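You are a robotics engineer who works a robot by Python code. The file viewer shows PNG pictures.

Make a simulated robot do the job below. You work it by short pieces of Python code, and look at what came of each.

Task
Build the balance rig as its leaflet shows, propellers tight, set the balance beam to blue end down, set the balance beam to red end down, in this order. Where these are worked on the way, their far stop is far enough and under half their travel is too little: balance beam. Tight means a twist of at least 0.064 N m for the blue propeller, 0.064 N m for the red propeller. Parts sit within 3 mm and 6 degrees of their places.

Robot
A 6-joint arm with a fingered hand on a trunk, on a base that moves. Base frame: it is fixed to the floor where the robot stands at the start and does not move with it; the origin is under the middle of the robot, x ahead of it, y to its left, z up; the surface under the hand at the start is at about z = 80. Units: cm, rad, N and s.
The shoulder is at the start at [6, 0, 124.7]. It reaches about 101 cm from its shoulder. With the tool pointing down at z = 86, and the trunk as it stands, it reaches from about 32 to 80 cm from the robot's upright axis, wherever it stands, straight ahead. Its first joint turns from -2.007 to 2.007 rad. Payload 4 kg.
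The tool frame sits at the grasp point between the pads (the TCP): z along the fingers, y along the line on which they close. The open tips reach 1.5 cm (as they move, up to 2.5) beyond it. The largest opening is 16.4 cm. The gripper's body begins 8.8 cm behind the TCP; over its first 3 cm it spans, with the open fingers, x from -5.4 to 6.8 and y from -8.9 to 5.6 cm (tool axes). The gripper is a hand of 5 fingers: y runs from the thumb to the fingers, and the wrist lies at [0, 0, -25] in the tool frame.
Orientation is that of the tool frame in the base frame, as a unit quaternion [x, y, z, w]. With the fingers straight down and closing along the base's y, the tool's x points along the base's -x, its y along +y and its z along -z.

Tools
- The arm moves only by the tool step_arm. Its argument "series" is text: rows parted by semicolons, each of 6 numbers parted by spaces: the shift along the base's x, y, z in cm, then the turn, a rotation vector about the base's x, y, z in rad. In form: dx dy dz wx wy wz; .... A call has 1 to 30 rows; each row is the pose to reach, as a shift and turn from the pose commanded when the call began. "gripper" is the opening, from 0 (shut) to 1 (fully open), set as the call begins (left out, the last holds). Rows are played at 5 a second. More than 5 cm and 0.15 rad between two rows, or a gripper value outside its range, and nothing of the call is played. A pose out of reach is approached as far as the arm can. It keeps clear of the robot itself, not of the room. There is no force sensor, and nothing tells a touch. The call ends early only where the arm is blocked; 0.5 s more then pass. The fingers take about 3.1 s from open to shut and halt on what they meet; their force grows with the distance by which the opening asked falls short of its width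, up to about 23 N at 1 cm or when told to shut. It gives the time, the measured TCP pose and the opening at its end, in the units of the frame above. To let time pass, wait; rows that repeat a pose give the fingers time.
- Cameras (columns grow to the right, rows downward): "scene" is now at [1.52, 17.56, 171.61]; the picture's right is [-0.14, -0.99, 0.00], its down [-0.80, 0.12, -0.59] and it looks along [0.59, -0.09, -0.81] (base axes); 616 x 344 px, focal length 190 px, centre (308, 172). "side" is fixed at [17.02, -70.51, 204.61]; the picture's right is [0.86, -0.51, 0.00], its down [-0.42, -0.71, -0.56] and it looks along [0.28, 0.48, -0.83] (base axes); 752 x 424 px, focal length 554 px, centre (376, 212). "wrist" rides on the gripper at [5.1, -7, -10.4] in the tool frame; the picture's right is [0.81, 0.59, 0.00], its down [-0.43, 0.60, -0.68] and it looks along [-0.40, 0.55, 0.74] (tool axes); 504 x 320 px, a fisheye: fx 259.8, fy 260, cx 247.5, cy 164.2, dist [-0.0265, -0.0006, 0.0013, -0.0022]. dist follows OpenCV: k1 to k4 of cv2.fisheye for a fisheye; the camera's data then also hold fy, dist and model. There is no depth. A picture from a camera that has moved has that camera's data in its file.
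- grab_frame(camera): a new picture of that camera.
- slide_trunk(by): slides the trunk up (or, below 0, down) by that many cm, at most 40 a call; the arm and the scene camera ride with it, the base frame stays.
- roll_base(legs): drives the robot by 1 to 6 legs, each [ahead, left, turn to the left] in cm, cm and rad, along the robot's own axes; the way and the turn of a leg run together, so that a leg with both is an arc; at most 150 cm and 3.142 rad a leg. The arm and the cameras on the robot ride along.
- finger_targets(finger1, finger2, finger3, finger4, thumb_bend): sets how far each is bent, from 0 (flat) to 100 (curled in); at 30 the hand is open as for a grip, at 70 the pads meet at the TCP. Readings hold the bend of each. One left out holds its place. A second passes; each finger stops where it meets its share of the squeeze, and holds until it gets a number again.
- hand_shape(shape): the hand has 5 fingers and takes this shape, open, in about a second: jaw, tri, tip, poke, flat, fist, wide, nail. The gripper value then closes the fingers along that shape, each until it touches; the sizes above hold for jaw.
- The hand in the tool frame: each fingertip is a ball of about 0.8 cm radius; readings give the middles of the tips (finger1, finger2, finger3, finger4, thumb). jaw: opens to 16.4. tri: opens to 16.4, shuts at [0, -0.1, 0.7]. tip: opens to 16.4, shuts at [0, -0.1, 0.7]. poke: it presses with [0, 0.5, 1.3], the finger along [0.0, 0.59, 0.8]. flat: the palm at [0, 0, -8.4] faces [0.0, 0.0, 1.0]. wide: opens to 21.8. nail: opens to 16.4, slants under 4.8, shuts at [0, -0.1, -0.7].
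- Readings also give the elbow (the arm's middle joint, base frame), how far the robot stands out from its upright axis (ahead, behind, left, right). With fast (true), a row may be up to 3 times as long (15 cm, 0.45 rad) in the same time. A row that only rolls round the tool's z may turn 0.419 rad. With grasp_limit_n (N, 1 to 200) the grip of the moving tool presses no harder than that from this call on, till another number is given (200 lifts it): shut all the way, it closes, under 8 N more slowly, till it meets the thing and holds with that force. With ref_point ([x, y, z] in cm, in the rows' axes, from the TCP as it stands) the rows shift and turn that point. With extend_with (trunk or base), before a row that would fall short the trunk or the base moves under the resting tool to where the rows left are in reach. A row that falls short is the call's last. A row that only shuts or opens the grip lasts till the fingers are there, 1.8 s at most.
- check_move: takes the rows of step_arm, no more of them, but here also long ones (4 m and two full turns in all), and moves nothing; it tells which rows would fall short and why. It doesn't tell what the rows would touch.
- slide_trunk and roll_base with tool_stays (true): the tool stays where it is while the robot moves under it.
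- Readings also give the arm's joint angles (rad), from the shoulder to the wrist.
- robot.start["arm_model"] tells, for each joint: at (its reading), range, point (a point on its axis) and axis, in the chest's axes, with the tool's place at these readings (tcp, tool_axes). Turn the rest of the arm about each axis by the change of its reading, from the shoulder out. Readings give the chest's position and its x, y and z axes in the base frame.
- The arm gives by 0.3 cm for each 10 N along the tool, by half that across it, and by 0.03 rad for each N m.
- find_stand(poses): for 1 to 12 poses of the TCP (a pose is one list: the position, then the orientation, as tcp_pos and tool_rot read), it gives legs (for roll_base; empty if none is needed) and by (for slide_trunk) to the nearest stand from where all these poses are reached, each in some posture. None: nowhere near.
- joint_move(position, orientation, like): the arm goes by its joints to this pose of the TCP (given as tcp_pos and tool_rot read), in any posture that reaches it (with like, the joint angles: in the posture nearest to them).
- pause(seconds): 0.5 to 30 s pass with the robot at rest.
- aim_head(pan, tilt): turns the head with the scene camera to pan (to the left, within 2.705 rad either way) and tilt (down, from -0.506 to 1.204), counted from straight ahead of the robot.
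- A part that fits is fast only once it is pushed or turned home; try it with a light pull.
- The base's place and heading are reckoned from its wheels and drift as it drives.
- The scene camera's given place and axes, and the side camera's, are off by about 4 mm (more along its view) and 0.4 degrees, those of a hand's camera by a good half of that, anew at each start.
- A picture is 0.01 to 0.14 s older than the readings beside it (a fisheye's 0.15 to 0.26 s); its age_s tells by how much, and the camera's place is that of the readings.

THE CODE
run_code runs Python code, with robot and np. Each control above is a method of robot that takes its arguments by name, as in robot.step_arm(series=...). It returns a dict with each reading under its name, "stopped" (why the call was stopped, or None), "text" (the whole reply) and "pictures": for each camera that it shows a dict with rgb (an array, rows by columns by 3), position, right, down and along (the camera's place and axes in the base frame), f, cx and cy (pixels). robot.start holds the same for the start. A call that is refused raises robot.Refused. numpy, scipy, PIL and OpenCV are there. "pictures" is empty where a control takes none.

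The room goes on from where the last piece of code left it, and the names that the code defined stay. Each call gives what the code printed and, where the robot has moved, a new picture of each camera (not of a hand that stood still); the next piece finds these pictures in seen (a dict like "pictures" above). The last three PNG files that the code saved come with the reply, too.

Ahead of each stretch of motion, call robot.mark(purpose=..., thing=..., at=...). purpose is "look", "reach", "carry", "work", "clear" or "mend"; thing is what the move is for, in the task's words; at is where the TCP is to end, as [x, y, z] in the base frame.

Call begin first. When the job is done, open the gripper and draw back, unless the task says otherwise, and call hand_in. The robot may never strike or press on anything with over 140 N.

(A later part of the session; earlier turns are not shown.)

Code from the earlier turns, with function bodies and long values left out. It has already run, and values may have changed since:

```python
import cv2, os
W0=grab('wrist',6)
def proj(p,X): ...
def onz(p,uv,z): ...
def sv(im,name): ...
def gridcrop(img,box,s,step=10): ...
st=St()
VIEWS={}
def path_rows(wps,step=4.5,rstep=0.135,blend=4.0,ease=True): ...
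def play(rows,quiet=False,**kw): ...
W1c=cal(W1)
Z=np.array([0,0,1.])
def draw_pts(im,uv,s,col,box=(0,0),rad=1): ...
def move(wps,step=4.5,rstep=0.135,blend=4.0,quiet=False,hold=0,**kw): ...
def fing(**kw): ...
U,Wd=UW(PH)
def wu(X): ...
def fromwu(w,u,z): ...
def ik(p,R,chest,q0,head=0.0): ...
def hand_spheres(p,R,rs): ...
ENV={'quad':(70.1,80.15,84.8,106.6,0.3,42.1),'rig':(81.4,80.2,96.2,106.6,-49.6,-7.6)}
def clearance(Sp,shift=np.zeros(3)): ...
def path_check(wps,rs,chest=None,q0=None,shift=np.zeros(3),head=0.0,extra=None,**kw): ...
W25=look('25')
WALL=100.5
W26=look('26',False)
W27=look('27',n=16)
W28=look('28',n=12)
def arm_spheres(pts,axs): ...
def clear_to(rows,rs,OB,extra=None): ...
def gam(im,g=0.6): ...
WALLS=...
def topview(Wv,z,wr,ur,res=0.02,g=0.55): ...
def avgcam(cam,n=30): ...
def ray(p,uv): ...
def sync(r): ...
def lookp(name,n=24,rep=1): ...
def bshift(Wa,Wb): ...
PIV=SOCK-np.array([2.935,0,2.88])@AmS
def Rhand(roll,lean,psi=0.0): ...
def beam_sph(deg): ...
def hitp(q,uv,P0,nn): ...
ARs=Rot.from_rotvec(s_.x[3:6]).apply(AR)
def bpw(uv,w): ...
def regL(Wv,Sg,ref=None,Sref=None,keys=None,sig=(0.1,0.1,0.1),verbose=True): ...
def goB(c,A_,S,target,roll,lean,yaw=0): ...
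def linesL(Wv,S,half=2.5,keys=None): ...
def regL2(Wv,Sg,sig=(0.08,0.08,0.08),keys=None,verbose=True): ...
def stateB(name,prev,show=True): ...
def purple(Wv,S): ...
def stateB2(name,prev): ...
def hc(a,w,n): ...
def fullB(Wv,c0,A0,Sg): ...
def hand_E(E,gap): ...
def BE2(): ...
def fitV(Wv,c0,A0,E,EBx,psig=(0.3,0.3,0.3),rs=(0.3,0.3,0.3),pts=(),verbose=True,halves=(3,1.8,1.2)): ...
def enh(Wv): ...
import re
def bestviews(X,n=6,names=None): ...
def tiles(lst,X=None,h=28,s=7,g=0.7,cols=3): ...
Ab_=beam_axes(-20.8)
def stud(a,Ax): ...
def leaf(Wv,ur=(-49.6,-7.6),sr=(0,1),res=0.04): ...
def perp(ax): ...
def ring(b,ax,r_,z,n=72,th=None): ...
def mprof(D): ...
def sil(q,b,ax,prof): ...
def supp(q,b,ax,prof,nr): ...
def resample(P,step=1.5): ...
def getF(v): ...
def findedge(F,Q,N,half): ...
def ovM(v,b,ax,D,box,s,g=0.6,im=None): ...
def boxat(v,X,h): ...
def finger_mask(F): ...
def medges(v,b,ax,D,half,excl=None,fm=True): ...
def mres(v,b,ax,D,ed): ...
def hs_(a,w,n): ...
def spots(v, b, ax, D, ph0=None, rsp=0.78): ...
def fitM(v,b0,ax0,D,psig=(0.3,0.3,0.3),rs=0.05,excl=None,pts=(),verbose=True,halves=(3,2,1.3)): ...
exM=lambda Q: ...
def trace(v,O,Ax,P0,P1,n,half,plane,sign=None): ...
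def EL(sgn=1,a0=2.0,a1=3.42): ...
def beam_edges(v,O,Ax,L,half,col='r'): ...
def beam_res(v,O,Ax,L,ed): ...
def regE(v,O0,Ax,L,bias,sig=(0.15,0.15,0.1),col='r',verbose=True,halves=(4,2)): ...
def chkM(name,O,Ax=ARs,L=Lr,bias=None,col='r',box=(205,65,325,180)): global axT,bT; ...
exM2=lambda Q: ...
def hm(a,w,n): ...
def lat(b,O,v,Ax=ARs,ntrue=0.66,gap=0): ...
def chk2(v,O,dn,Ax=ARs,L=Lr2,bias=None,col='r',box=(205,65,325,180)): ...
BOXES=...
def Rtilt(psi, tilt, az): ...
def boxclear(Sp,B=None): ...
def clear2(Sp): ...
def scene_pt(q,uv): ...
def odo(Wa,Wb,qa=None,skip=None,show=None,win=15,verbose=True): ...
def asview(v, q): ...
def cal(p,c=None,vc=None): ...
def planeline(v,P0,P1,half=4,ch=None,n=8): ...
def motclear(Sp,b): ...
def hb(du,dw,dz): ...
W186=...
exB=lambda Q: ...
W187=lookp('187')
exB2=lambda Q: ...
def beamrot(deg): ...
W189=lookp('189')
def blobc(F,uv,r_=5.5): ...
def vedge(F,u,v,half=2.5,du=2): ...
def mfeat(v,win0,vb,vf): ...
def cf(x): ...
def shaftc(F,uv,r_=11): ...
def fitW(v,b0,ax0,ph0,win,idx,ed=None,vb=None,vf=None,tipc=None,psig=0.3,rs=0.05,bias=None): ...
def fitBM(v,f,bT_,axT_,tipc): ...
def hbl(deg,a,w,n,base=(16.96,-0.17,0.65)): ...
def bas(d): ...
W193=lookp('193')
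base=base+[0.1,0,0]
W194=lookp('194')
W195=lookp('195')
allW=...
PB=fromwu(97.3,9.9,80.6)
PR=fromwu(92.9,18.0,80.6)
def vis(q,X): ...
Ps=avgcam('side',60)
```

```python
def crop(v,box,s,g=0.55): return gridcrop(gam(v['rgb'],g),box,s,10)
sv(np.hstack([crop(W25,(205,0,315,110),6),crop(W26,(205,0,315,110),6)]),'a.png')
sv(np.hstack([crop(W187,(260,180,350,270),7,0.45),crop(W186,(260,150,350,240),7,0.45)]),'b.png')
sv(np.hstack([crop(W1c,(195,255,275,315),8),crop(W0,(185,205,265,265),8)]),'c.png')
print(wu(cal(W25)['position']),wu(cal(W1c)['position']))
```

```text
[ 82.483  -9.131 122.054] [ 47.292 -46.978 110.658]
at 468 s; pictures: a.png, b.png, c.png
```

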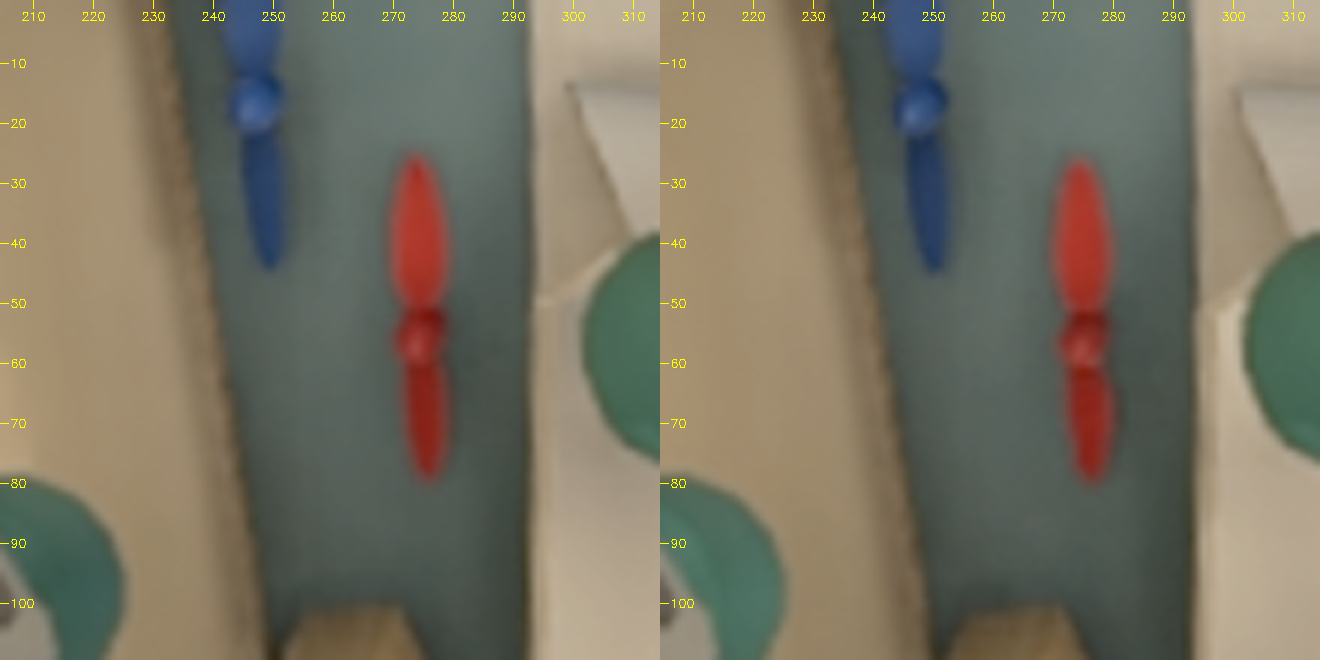

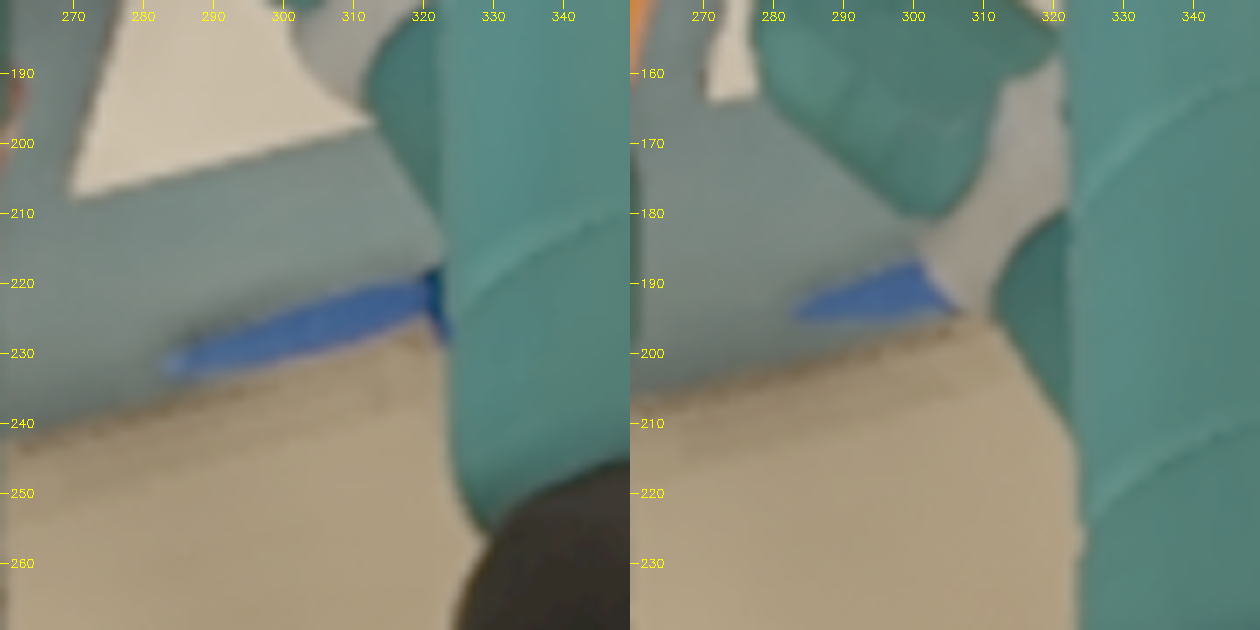

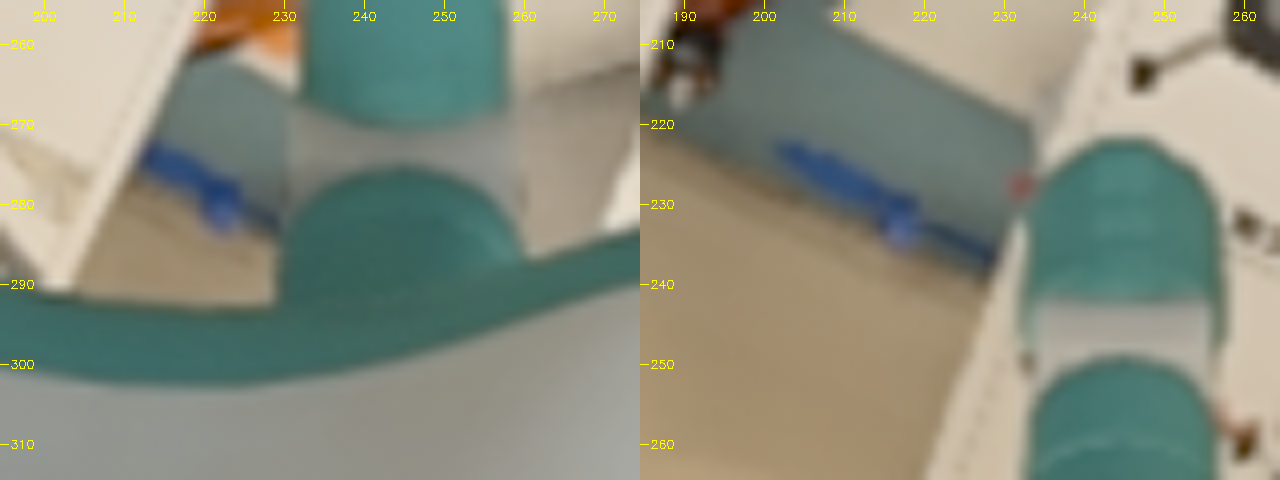

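```python
print(type(VIEWS), list(VIEWS)[:5]); k0=list(VIEWS)[30]; print(VIEWS[k0].keys())
print(WALL,WALLS)
for k in list(VIEWS):
    v=VIEWS[k]
    if 'scene' in v and str(k).isdigit() and 23<=int(k)<=47: print(k,wu(v['scene']['position']).round(0),wu(v['wrist']['position']).round(0),end=' | ')
allW={k:v for k,v in globals().items() if re.fullmatch(r'W\d+[a-z]?',k) and isinstance(v,dict) and 'rgb' in v and v.get('cam')=='wrist'}
ks=[k for k,v in allW.items() if wu(cal(v)['position'])[0]>80]; print(ks)
sv(np.vstack([np.hstack([gam(allW[k]['rgb'],0.6) for k in ks[i:i+2]]) for i in range(0,min(len(ks),6)-1,2)]),'a.png')
sv(np.hstack([topview(W25,80.5,(84,104),(0,36),res=0.03)]),'b.png')
```

```text
<class 'dict'> ['0', '1', '2', '3', '4']
dict_keys(['wrist', 'side', 'scene', 'r', 'cmd'])
100.5 [([-0.915, 0.34, -0.83], [0.915, 0.535, 0]), ([-0.915, -0.535, -0.83], [-0.7, 0.535, 0]), ([0.7, -0.535, -0.83], [0.915, 0.535, 0]), ([-0.915, -0.535, -0.83], [-0.245, -0.34, 0]), ([0.245, -0.535, -0.83], [0.915, -0.34, 0])]
23 [  2.  12. 173.] [57.  1. 97.] | 24 [  2.  12. 173.] [ 73. -34. 108.] | 25 [  2.  12. 173.] [ 83.  -9. 122.] | 26 [ 27.  20. 173.] [ 83.  -9. 122.] | 27 [ 28.  20. 173.] [ 94.  22. 122.] | 28 [ 28.  20. 173.] [ 96.  26. 102.] | 29 [ 28.  20. 173.] [97. 26. 98.] | 30 [ 28.  20. 173.] [96. 26. 99.] | 31 [ 28.  20. 173.] [89. 25. 98.] | 32 [ 28.  20. 173.] [89. 25. 98.] | 33 [ 28.  20. 173.] [89. 25. 93.] | 34 [ 28.  20. 173.] [89. 25. 93.] | 35 [ 28.  20. 173.] [89. 25. 93.] | 36 [ 28.  20. 173.] [89. 25. 93.] | 37 [ 28.  20. 173.] [89. 25. 97.] | 38 [  2.  12. 173.] [ 58.  13. 105.] | 39 [  2.  12. 173.] [ 58.  12. 100.] | 40 [  2.  12. 173.] [58. 12. 95.] | 41 [  2.  12. 173.] [58. 12. 96.] | 42 [  2.  12. 173.] [58. 12. 95.] | 43 [  2.  12. 173.] [ 42. -37.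 102.] | 44 [  2.  12. 173.] [ 42. -37.  92.] | 45 [  2.  12. 173.] [ 42. -37.  92.] | 46 [  2.  12. 173.] [ 42. -37.  98.] | 47 [  2.  12. 173.] [ 67.  16. 109.] | ['W25', 'W26', 'W27', 'W28', 'W29', 'W30', 'W31', 'W32', 'W33', 'W34', 'W35', 'W36', 'W37']
at 468 s; pictures: a.png, b.png
```

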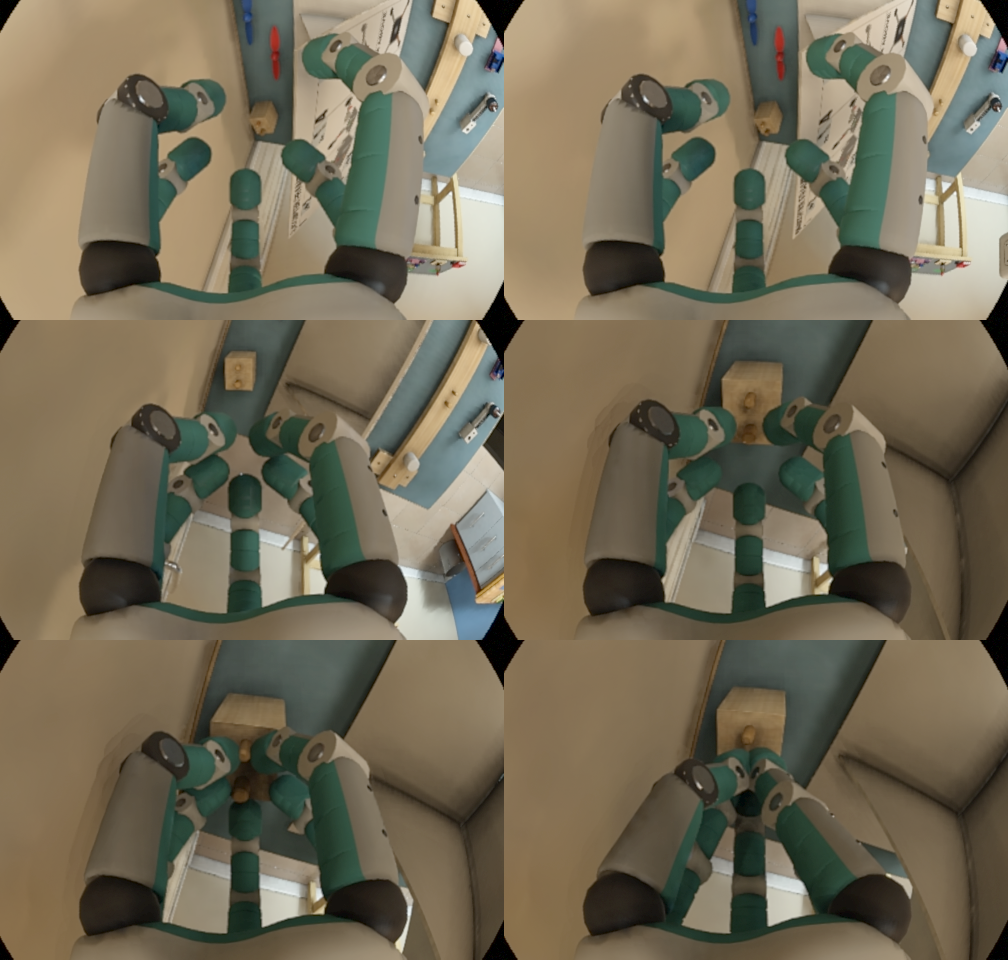

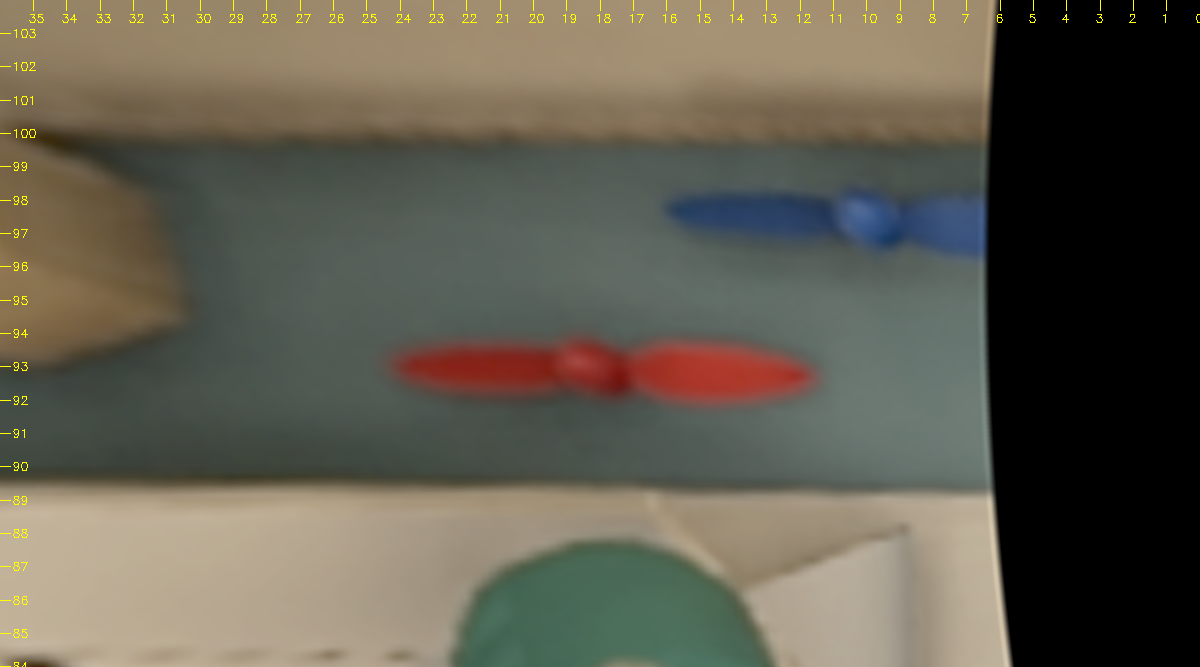

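```python
def wallov(v,box,s):
    im=crop(v,box,s,0.7); q=cal(v)
    for w_,col in ((100.5,(255,0,255)),(102.5,(0,255,255))):
        draw_pts(im,proj(q,np.array([fromwu(w_,u,0) for u in np.arange(30,140,2.)])),s,col,box,1)
    draw_pts(im,proj(q,np.array([fromwu(100.5,u,79.9) for u in np.arange(0,47,1.)])),s,(255,255,0),box,1); return im
sv(np.hstack([wallov(W25,(195,90,300,290),6),wallov(W28,(150,150,255,320),6)[:1020].repeat(1,0)[np.clip(np.arange(1200),0,1019)]]),'a.png')
sv(np.hstack([wallov(W189,(195,0,400,120),3),wallov(W195,(290,0,495,120),3)]),'b.png')
sv(wallov(W28,(170,0,260,130),8),'c.png')
```

```text
at 468 s; pictures: a.png, b.png, c.png
```

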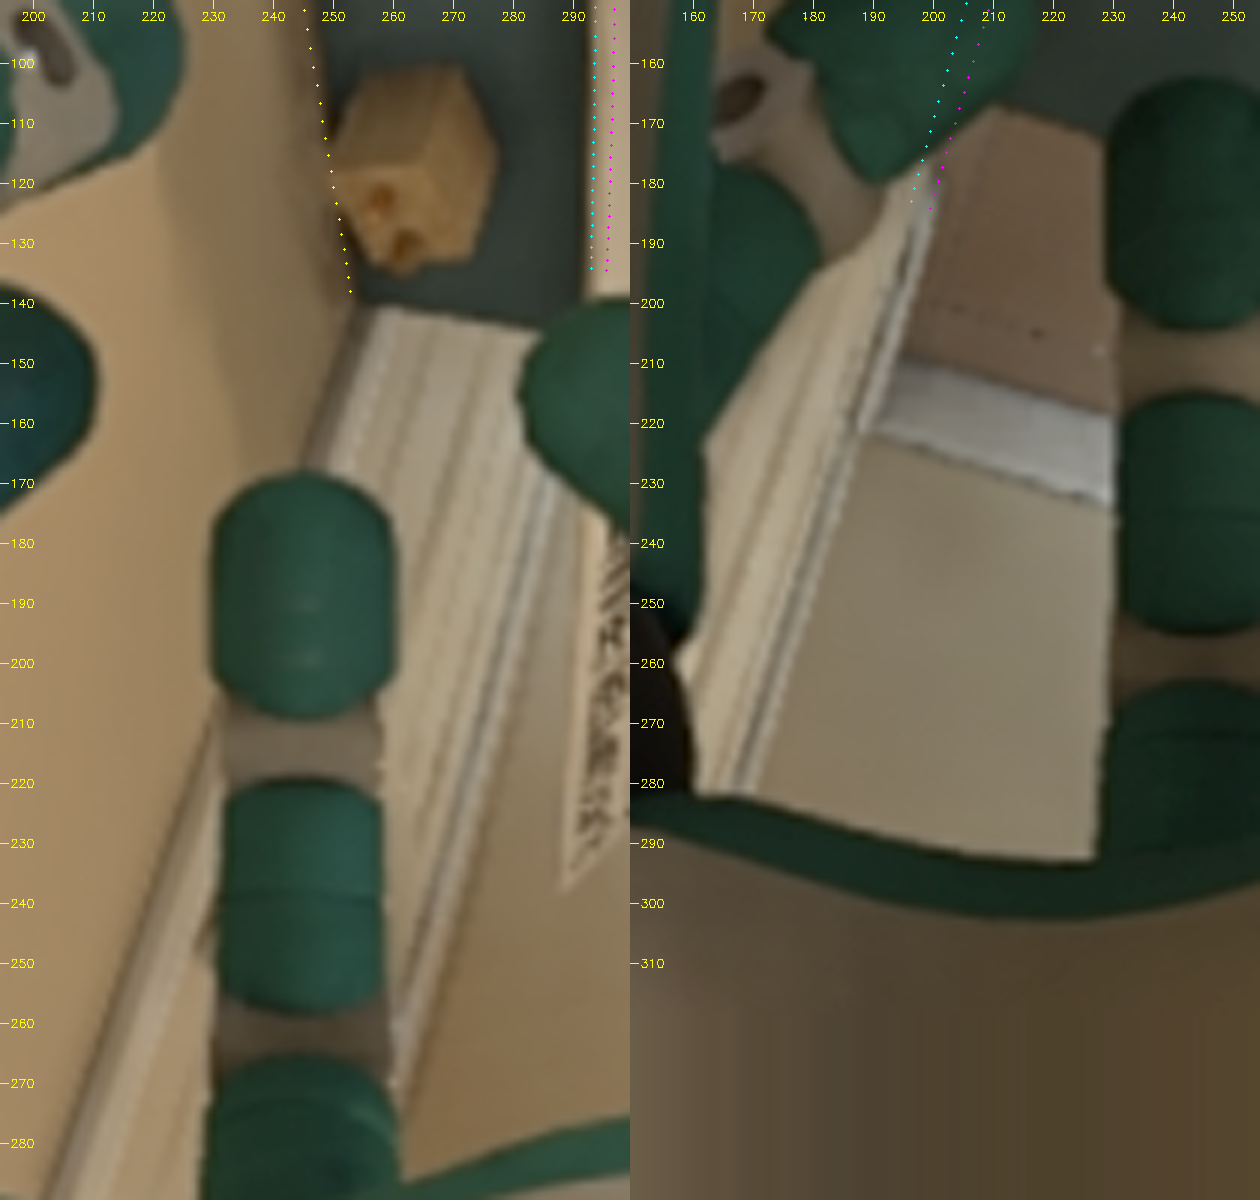

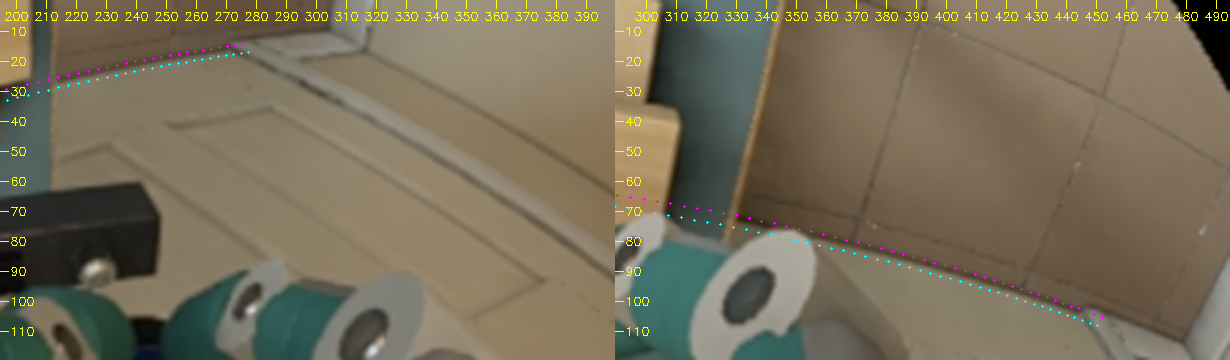

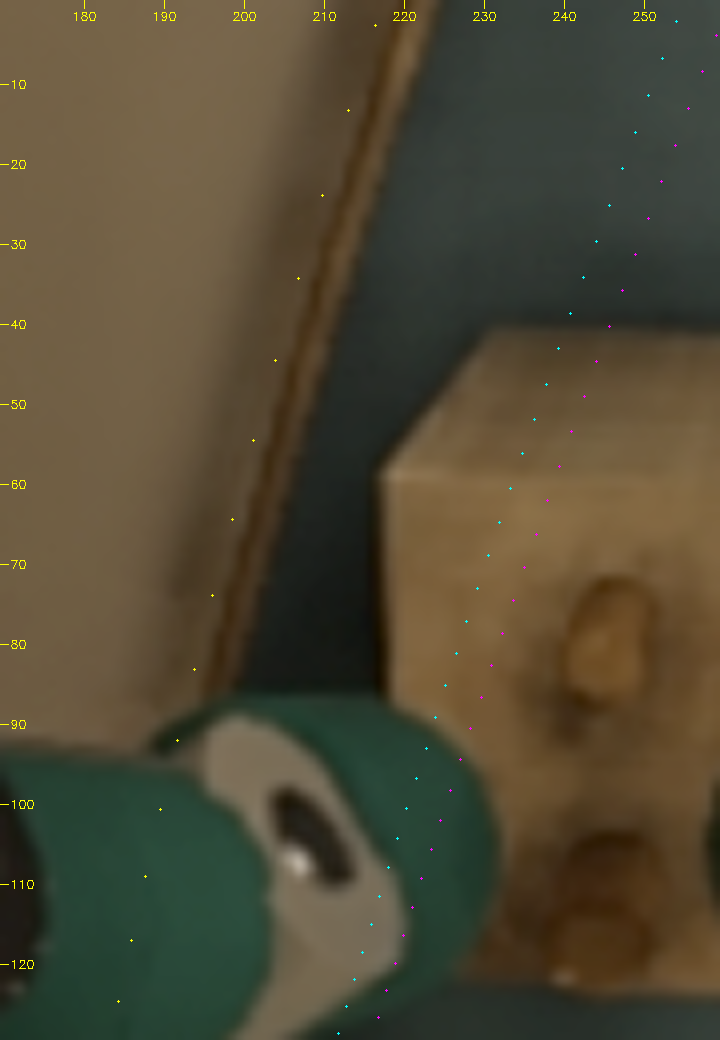

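```python
Pc=avgcam('scene',10)
v0=VIEWS['0']; S0,C0=v0['side'],v0['scene']
sv(np.hstack([gridcrop(gam(S0['rgb'],0.7),(250,0,340,110),6,10),gridcrop(gam(C0['rgb'],0.7),(50,0,160,110),6,10)]),'a.png')
sv(np.hstack([gridcrop(gam(Pc['rgb'],0.7),(315,0,385,110),7,10),gridcrop(gam(W25['rgb'],0.7),(195,130,265,290),7,10)[:770],gridcrop(gam(W27['rgb'],0.7),(130,170,200,280),7,10)[:,:300]]),'b.png')
```

```text
at 468 s; pictures: a.png, b.png
```

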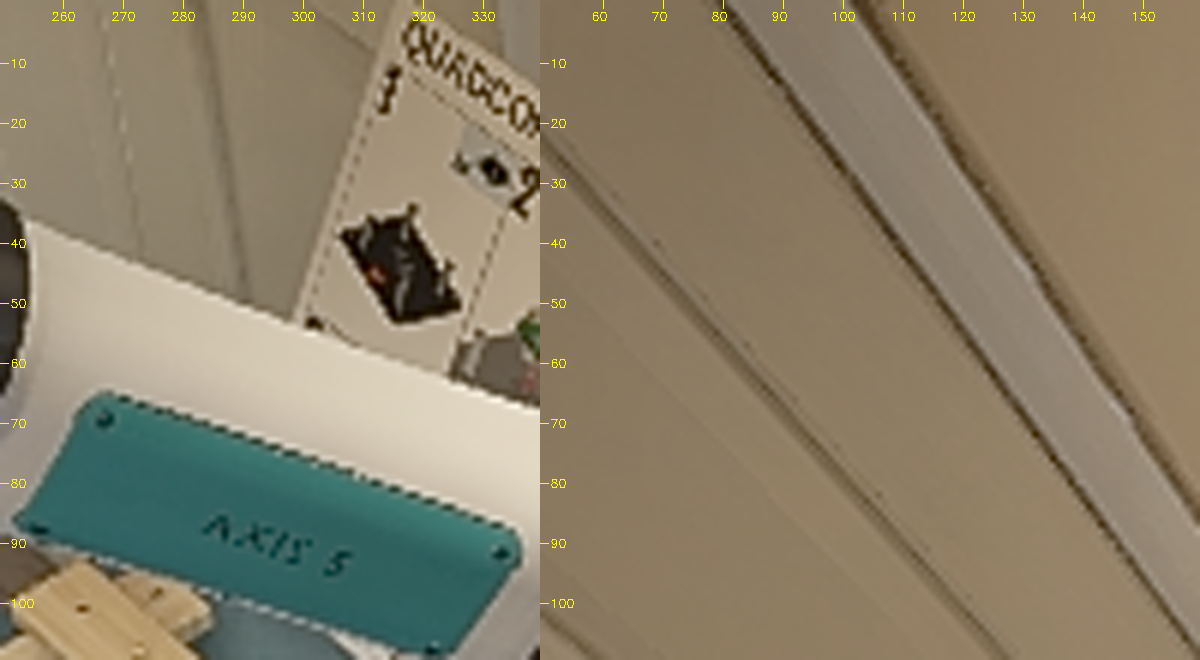

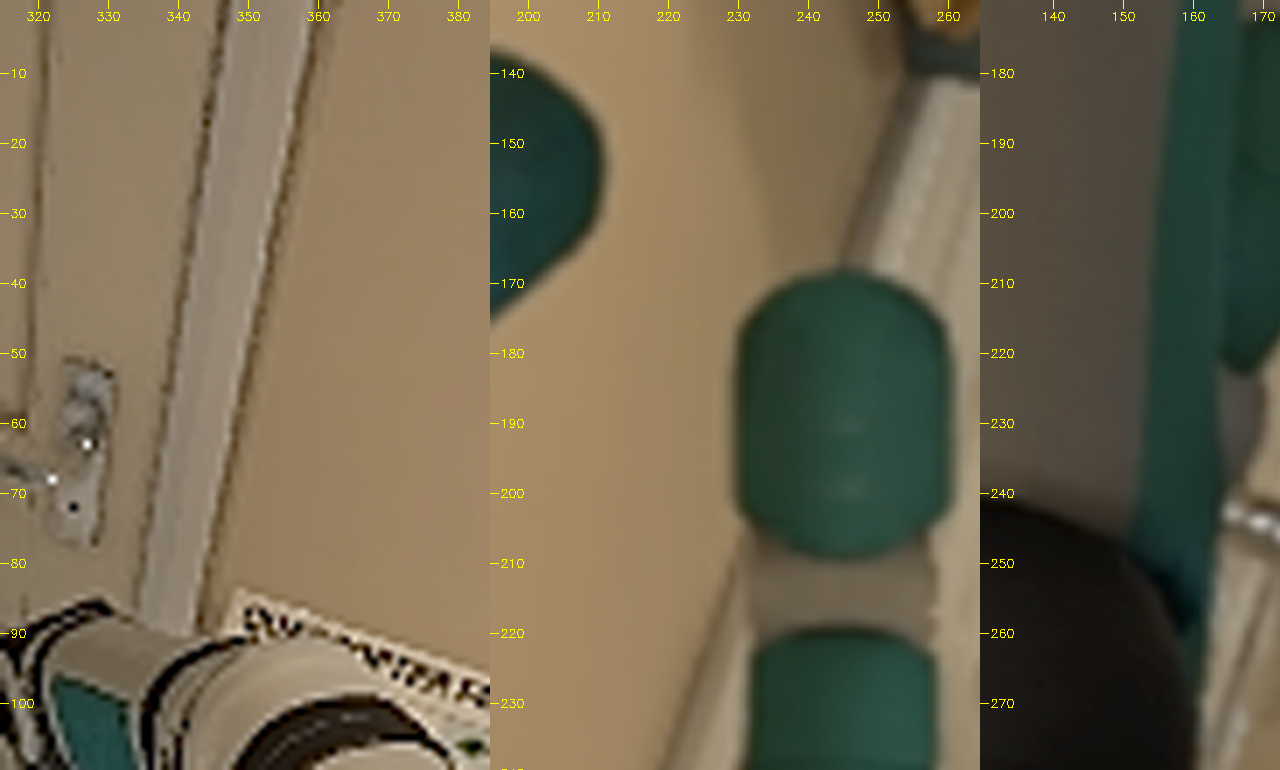

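```python
def bear(q,uv):
    d=wu(ray(q,uv)); return wu(q['position'])[:2],d[:2]/np.linalg.norm(d[:2])
obs=[bear(cal(W25),u) for u in [(252.5,143),(244.5,166),(219,238),(202,285)]]+[bear(Pc,u) for u in [(359,5),(351,45),(344,85)]]+[bear(C0,u) for u in [(109,9),(131,42),(155,78)]]
for o,d in obs: print(o.round(1),'u at w=101: %.2f'%(o[1]+d[1]/d[0]*(101-o[0])),' w at u=50: %.2f'%(o[0]+d[0]/d[1]*(50-o[1])))
obs=[bear(cal(W25),u) for u in [(257,143),(249.5,166),(222,238),(206,285)]]
for o,d in obs: print('front corner w at u=50: %.2f'%(o[0]+d[0]/d[1]*(50-o[1])))
q=cal(W25)
for uv in [(248,17),(274.7,56)]: print(wu(onz(q,uv,81.0)).round(2))
print('table back edge',[wu(onz(cal(W28),uv,79.9)).round(2) for uv in [(218,4),(207,45),(223,4),(211,45)]],[wu(onz(q,uv,79.9)).round(2) for uv in [(234,5),(243,65)]])
print('rib',wu(onz(q,(299,13.5),80.3)).round(1), wu(hitp(q,(310,38),fromwu(0,8.6,0),U)).round(1))
```

```text
[82.5 -9.1] u at w=101: 48.73  w at u=50: 101.41
[82.5 -9.1] u at w=101: 48.90  w at u=50: 101.35
[82.5 -9.1] u at w=101: 48.93  w at u=50: 101.34
[82.5 -9.1] u at w=101: 48.64  w at u=50: 101.44
[ 4.1 23. ] u at w=101: 49.89  w at u=50: 101.39
[ 4.1 23. ] u at w=101: 49.99  w at u=50: 101.02
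[ 4.1 23. ] u at w=101: 49.53  w at u=50: 102.70
[ 5.2 16.9] u at w=101: 49.60  w at u=50: 102.17
[ 5.2 16.9] u at w=101: 49.51  w at u=50: 102.43
[ 5.2 16.9] u at w=101: 49.39  w at u=50: 102.81
front corner w at u=50: 100.11
front corner w at u=50: 100.00
front corner w at u=50: 100.63
front corner w at u=50: 100.52
[97.1   9.75 81.  ]
[92.84 17.99 81.  ]
table back edge [array([100.33,  29.08,  79.9 ]), array([100.21,  32.96,  79.9 ]), array([99.93, 28.96, 79.9 ]), array([99.87, 32.85, 79.9 ])] [array([99.79,  7.72, 79.9 ]), array([99.99, 21.59, 79.9 ])]
rib [88.2  8.9 80.3] [85.5  8.6 89.5]
at 468 s; pictures: none, as the robot has not moved
```

```python
WALL=101.2
BOXES['rib']=([80,8.4,80],[86,9.0,88]); BOXES['rib2']=([86,8.4,80],[88.3,9.0,84])
def armclear(p,R,chest,q0):
    qj,ok,pts,axs=ik(p,R,chest,q0,0.0); c_=clearance(arm_spheres(pts,axs)); return qj,ok,c_
q0=np.array(st.last['joint angles'])
for ws,us in ((22,10),(25,10),(28,10),(25,16)):
    ch=fromwu(ws,us,124.68)+[0.0,0.5,0]; print('stand',ws,us,ch.round(1))
    for nm,p,R in [('blue pick0',fromwu(93.6,9.9,81.7),Rhand(0,0,np.radians(-5))),('blue pick1',fromwu(95.1,9.9,81.7),Rhand(0,0,np.radians(-10))),('pass',fromwu(93.7,9.9,98),Rhand(0,0,np.radians(-15))),('top',fromwu(94.5,9.9,111),Rhand(0,0,np.radians(-15))),('red pick',fromwu(92.85,18,81.7),Rhand(0,0,0)),
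        ('blue mount',PIV+np.array([16.9,0,5.3])@Ab_,Rhand(-20.8,0,0)),('red mount',PIV+np.array([-16.7,0,5.3])@ARs,Rhand(20.8,0,0)),('red up',PIV+np.array([-16.7,0,8])@Ab_,Rhand(-20.8,0,0)),('blue up',PIV+np.array([16.9,0,8])@ARs,Rhand(20.8,0,0))]:
        qj,ok,c_=armclear(p,R,ch,np.array([0,0.8,0,1.6,0,0.7,-1.3])); print('  ',nm,ok,qj.round(2),c_['quad'],c_['wall'])
robot.find_stand(poses=[[*fromwu(95.1,9.9,81.7),*Rhand(0,0,0).as_quat()]])
```

```text
stand 22 10 [ 19.4  14.9 124.7]
   blue pick0 True [-0.22  1.23  0.    1.13 -0.    0.78  0.1 ] 2.0 3.5
   blue pick1 True [-0.22  1.28  0.    1.04 -0.    0.83  0.18] 2.8 2.0
   pass True [-0.22  0.92  0.    1.26 -0.    0.96  0.27] 14.6 3.4
   top True [-0.22  0.78  0.    1.16 -0.    1.2   0.27] 26.9 2.6
   red pick True [-0.35  1.23  0.    1.14 -0.    0.77  0.13] 1.6 4.0
   blue mount True [-1.07  0.75  0.    1.88 -0.32  0.83  1.12] 20.3 35.0
   red mount True [ 0.21  0.54  0.    2.33  0.69  0.53 -1.07] 20.4 35.0
   red up True [-0.44  0.08  0.    2.43 -0.51  0.79  0.62] 28.8 35.6
   blue up True [-0.66  0.14  0.    2.35  0.63  0.58 -0.07] 28.8 36.5
stand 25 10 [ 22.4  15.5 124.7]
   blue pick0 True [-0.22  1.16  0.    1.29 -0.    0.69  0.1 ] 2.5 3.5
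   blue pick1 True [-0.22  1.2   0.    1.21 -0.    0.74  0.19] 3.4 2.0
   pass True [-0.22  0.84  0.    1.41 -0.    0.89  0.27] 14.6 3.4
   top True [-0.22  0.69  0.    1.32 -0.    1.14  0.27] 26.9 2.6
   red pick True [-0.35  1.16  0.    1.29 -0.    0.69  0.14] 2.1 4.0
   blue mount True [-1.12  0.72  0.    1.94 -0.31  0.8   1.16] 20.3 35.0
   red mount True [ 0.25  0.51  0.    2.41  0.72  0.5  -1.15] 20.4 34.9
   red up True [-0.46  0.01  0.    2.52 -0.51  0.78  0.65] 28.7 35.5
   blue up True [-0.7   0.08  0.    2.43  0.64  0.55 -0.05] 28.8 36.5
stand 28 10 [ 25.3  16.1 124.7]
   blue pick0 True [-0.22  1.1   0.    1.43 -0.    0.62  0.1 ] 3.0 3.5
   blue pick1 True [-0.22  1.13  0.    1.36 -0.    0.66  0.19] 3.9 2.0
   pass True [-0.22  0.77  0.    1.54 -0.    0.83  0.27] 14.6 3.4
   top True [-0.22  0.6   0.    1.46 -0.    1.08  0.27] 26.9 2.6
   red pick True [-0.36  1.1   0.    1.43 -0.    0.62  0.15] 2.4 4.0
   blue mount True [-1.17  0.69  0.    2.   -0.29  0.77  1.2 ] 20.2 34.9
   red mount True [ 0.3   0.48  0.    2.49  0.75  0.47 -1.23] 20.4 34.9
   red up False [-0.49 -0.07  0.    2.6  -0.51  0.78  0.67] 28.7 35.5
   blue up True [-0.74  0.01  0.    2.51  0.66  0.52 -0.03] 28.7 36.6
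stand 25 16 [ 21.1  21.4 124.7]
   blue pick0 True [-0.13  1.17  0.    1.28 -0.    0.7   0.  ] 2.5 3.3
   blue pick1 True [-0.13  1.2   0.    1.2  -0.    0.74  0.09] 3.4 1.8
   pass True [-0.13  0.85  0.    1.4  -0.    0.9   0.18] 14.5 3.2
   top True [-0.13  0.69  0.    1.31 -0.    1.14  0.18] 26.8 2.4
   red pick True [-0.26  1.15  0.    1.32 -0.    0.68  0.05] 2.1 4.2
   blue mount True [-1.04  0.65  0.    2.09 -0.38  0.71  1.15] 20.3 35.0
   red mount True [ 0.4   0.54  0.    2.32  0.57  0.56 -1.14] 20.4 34.9
   red up True [-0.27 -0.02  0.    2.55 -0.57  0.72  0.51] 28.9 35.7
   blue up True [-0.53  0.02  0.    2.5   0.64  0.6  -0.21] 29.0 36.2
at 468 s; pictures: scene, wrist, side
```

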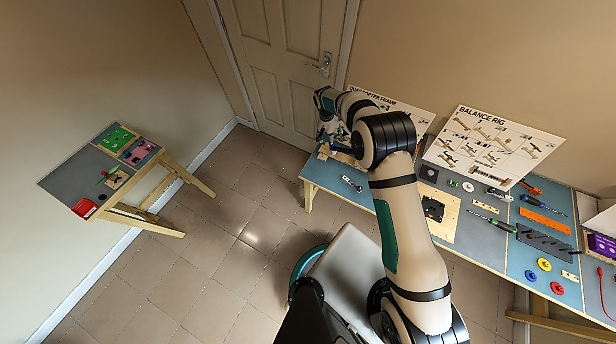

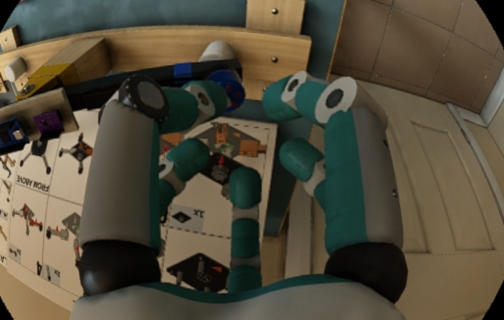

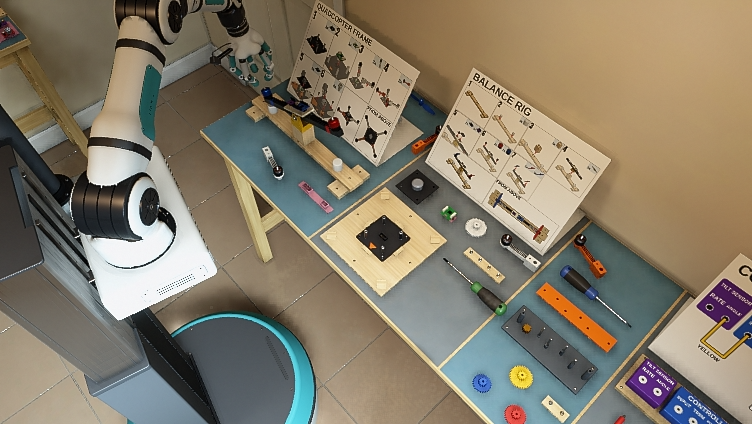

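```python
Rp=Rhand(0,0,np.radians(-15))
wps=[(fromwu(61,37,104),Rhand(-12,0,np.radians(25))),(fromwu(66,18,111.5),Rhand(-3,0,np.radians(0))),(fromwu(70.5,-0.1,111.5),Rp)]
path_check(wps,[11.7,5,5,11.7,5]); Lb,Db=beam_sph(-20.8); OBs=np.vstack([Lb,Db,[[*(PIV+np.array([a_,0,2.8])@Ab_),2.0] for a_ in(-16.7,16.9)]]); print(clear_to(path_rows(wps),[11.7,7,7,11.7,7],OBs))
robot.mark(purpose='reach',thing='blue propeller',at=fromwu(95,9.9,81.7).round(1).tolist())
r=robot.hand_shape(shape='tri'); st.last=r
r=move(wps,gripper=0.15)
tgt=fromwu(22,10,0); x0,y0,h0=r['robot x, y, heading']
r=robot.roll_base(legs=[[float(tgt[0]-x0),float(tgt[1]-y0),0.0]]); sync(r)
W196=lookp('196'); print(wu(st.p))
im=gam(W196['rgb'],0.6).repeat(2,0).repeat(2,1).copy(); q=cal(W196)
draw_pts(im,proj(q,np.array([fromwu(84.8,u,106.6) for u in np.arange(0,42.1,1)]+[fromwu(89.3,u,80.2) for u in np.arange(0,42.1,1)])),2,(255,0,255),rad=1); draw_pts(im,proj(q,np.array([fromwu(97.1,9.75,81),fromwu(92.84,18,81)])),2,(255,255,0),rad=2); sv(im,'a.png')
```

```text
12 rows; ik ok True hand {'wall': 23.0, 'table': 15.1, 'quad': 9.5, 'rig': 21.1} arm {'wall': 26.6, 'table': 37.5, 'quad': 25.6, 'rig': 35.7} 
  q end [-0.222  0.709  0.     1.272 -0.     1.162  0.273] qmin [-0.908  0.666  0.     1.071 -0.199  1.043  0.182] qmax [-0.222  1.009  0.     1.343 -0.     1.25   0.343]
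[ 5.5  8.8 11.4 11.9 10.4  9.   8.8  9.3  8.   7.   7.5  8.3]
t 472.1 tcp [68.64, 14.78, 111.59] rot [0.722, 0.692, 0.0, 0.0] open 2.99 stopped None
  err [-0.317  0.112  0.09 ] rot err(mrad) [0.    0.    8.373] joints [-0.232, 0.691, 0.0, 1.295, 0.002, 1.154, 0.269]
  bend [8.0, 67.0, 67.0, 0.0, 62.0] tips [[10.96, -3.6, -0.9], [0.97, 1.3, 0.49], [-0.96, 1.26, 0.45], [-11.1, -3.62, -1.07], [-0.01, -2.12, 0.38]]
shift [19.23 14.02 -0.12] turn [-0.001 -0.001 -0.003] [18.91, 14.18, -0.002] [19.36, 14.53, 124.69] None
camtool err [-0.401  0.01   0.29 ] [0.953 0.67  6.642]
t 474.9 err [-0.36  0.07  0.14] in beam [ 0.09 -0.33  0.18] bend [0.0, 64.0, 64.0, 0.0, 64.0] open 2.39
[ 92.24    9.582 111.38 ]
at 475 s; pictures: scene, wrist, side, a.png
```

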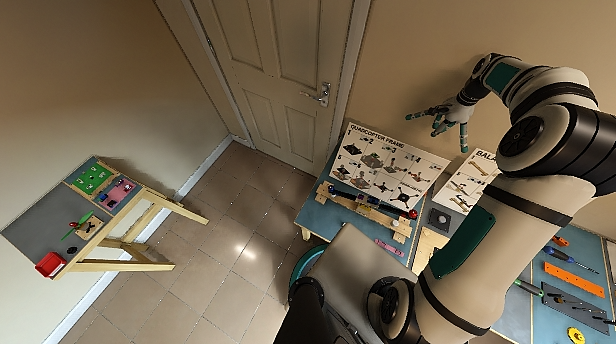

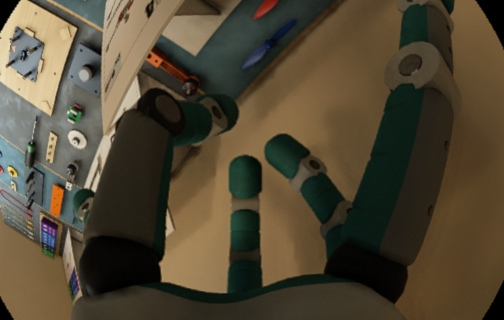

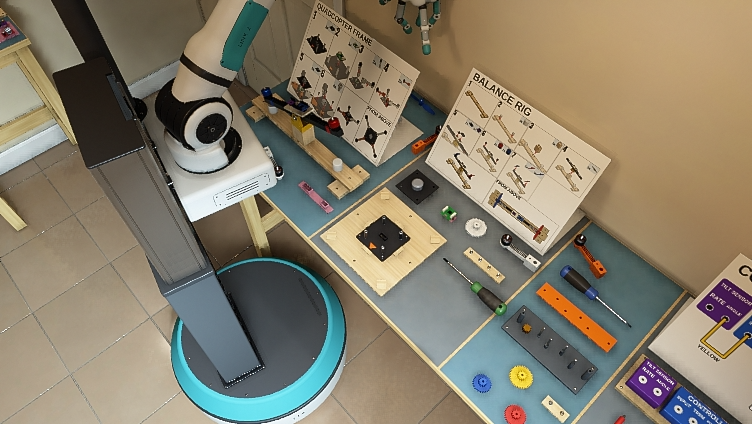

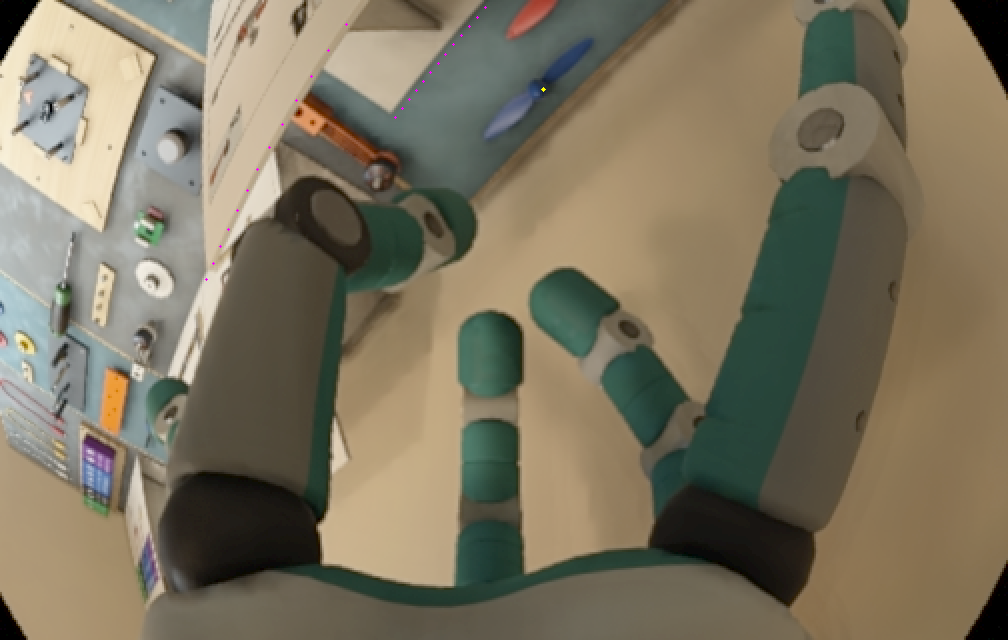

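```python
box=(140,0,320,110); sv(crop(W196,box,7,0.5),'a.png')
q=cal(W196)
for nm,uv,z in [('foot corner',(196.3,56.3),80.2),('hub',(269.3,44.7),81.0),('tipL',(296.5,19.3),80.55),('tipR',(242.5,70.5),80.55),('red tip',(253.5,19),80.55),('orange motor',(189,87.5),83.6),('mat edge',(290,48),79.95),('rib end',(220,14),80.3)]: print(nm,wu(onz(q,uv,z)).round(2))
print('leaflet top',[wu(onz(q,uv,106.6)).round(2) for uv in [(174,15),(136,75),(108,130)]])
print('earlier foot corner',wu(onz(cal(W187),(269.5,207.8),80.2)).round(2),wu(onz(cal(W186),(270.7,164.3),80.2)).round(2))
```

```text
foot corner [89.03  0.17 80.2 ]
hub [97.    9.46 81.  ]
tipL [97.38 15.59 80.55]
tipR [96.75  2.98 80.55]
red tip [92.34 11.11 80.55]
orange motor [90.97 -3.8  83.6 ]
mat edge [100.21  11.15  79.95]
rib end [87.75  8.49 80.3 ]
leaflet top [array([ 85.02,  11.87, 106.6 ]), array([ 84.98,   6.96, 106.6 ]), array([ 84.93,   1.22, 106.6 ])]
earlier foot corner [89.24  0.15 80.2 ] [89.06  0.1  80.2 ]
at 475 s; pictures: a.png
```

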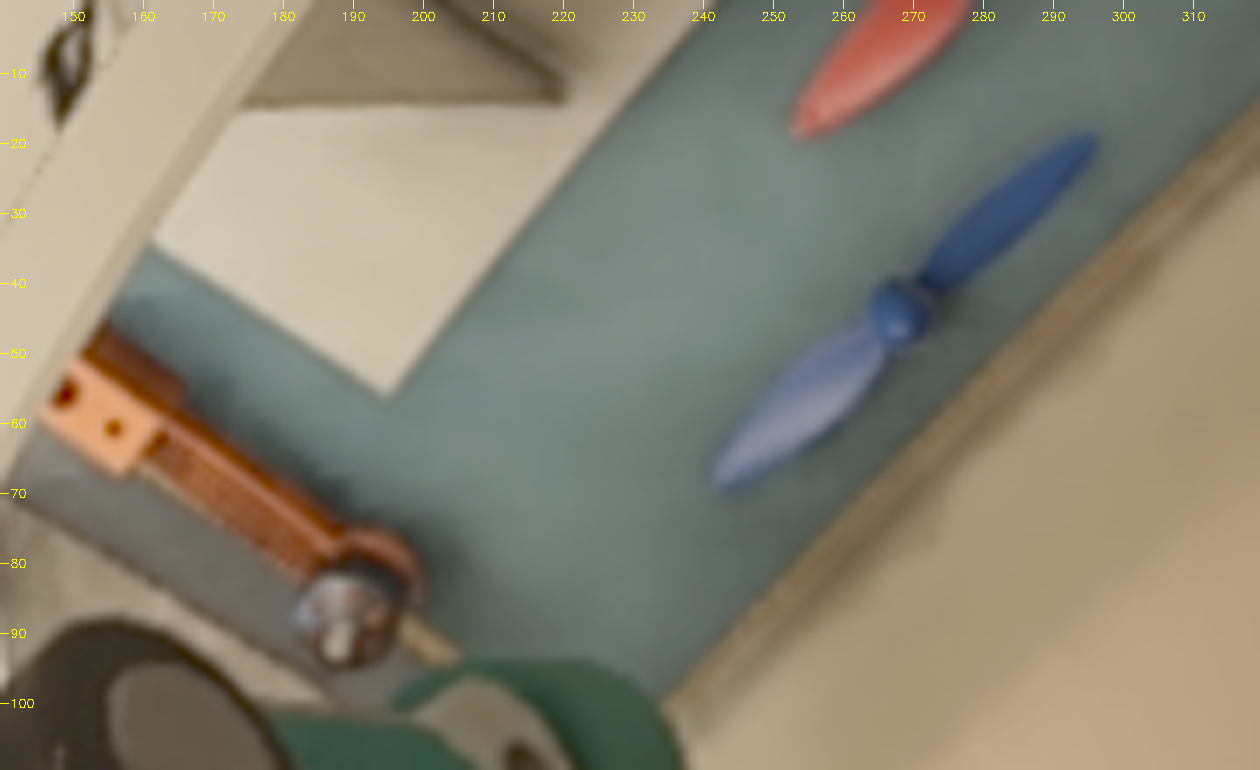

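```python
ENV['quad']=(70.1,80.15,85.0,106.6,0.0,42.1); WALL=101.1; BOXES['orange2']=([89.3,-4.9,79.9],[92.3,-1.9,84.4])
Rq=Rhand(0,0,np.radians(-4))
wps=[(fromwu(93.75,9.5,106),Rp),(fromwu(93.75,9.5,93),Rp),(fromwu(93.4,9.5,86.2),Rq)]
path_check(wps,[11.8,2.0,2.0,11.8,2.0],blend=2.0)
print(clear2(hand_spheres(*wps[-1],[11.8,6.6,6.6,11.8,2.0])),clearance(hand_spheres(*wps[-1],[11.8,6.6,6.6,11.8,2.0]))['wall'])
r=move(wps,blend=2.0,step=4.0)
r=fing(finger2=43,finger3=43)
W197=lookp('197'); print(W197['tips'].round(2).tolist())
sv(gam(W197['rgb'],0.5).repeat(2,0).repeat(2,1),'a.png')
```

```text
7 rows; ik ok True hand {'wall': 1.4, 'table': 4.7, 'quad': 1.3, 'rig': 5.8} arm {'wall': 3.2, 'table': 27.2, 'quad': 4.9, 'rig': 12.1} 
  q end [-0.221  1.137  0.     1.191 -0.     0.816  0.08 ] qmin [-0.222  0.754  0.     1.191 -0.     0.816  0.08 ] qmax [-0.221  1.137  0.     1.257 -0.     1.131  0.273]
{'table': 4.63, 'quad': 3.82, 'rig': 6.04, 'orange': 4.82, 'orange2': 1.84, 'plate': 13.46, 'knob': 16.53, 'jig': 22.3, 'foot': 4.73, 'rigbase': 21.84, 'redmotor': 24.99, 'rib': 1.95, 'rib2': 2.58} 0.4
t 477.0 tcp [88.89, 29.05, 86.32] rot [0.653, 0.757, 0.001, 0.001] open 2.39 stopped None
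  err [-0.449  0.199  0.12 ] rot err(mrad) [ 0.2   -2.822  6.064] joints [-0.232, 1.115, 0.0, 1.222, 0.0, 0.801, 0.079]
  bend [0.0, 64.0, 64.0, 0.0, 64.0] tips [[11.27, -3.66, -1.15], [1.09, 1.53, 0.52], [-1.11, 1.66, 0.75], [-11.19, -3.6, -0.85], [0.02, -2.02, 0.69]]
t 478.2 tcp [88.85, 29.01, 86.31] rot [0.654, 0.757, 0.0, 0.0] open 10.06 stopped None
  err [-0.489  0.159  0.11 ] rot err(mrad) [0.   0.   4.55] joints [-0.232, 1.114, 0.0, 1.225, 0.0, 0.799, 0.079]
  bend [0.0, 51.0, 51.0, 0.0, 64.0] tips [[11.27, -3.66, -1.15], [2.7, 3.68, 0.82], [-2.71, 3.75, 0.82], [-11.18, -3.64, -0.93], [0.02, -2.02, 0.69]]
camtool err [-0.464  0.188  0.205] [ 1.846 -1.644  6.123]
t 478.7 err [-0.49  0.16  0.1 ] in beam [ 0.21 -0.45  0.18] bend [0.0, 44.0, 45.0, 0.0, 64.0] open 10.06
[[11.27, -3.66, -1.15], [3.61, 4.88, 0.61], [-3.47, 4.9, 0.7], [-11.18, -3.64, -0.93], [0.02, -2.02, 0.69]]
at 479 s; pictures: scene, wrist, side, a.png
```

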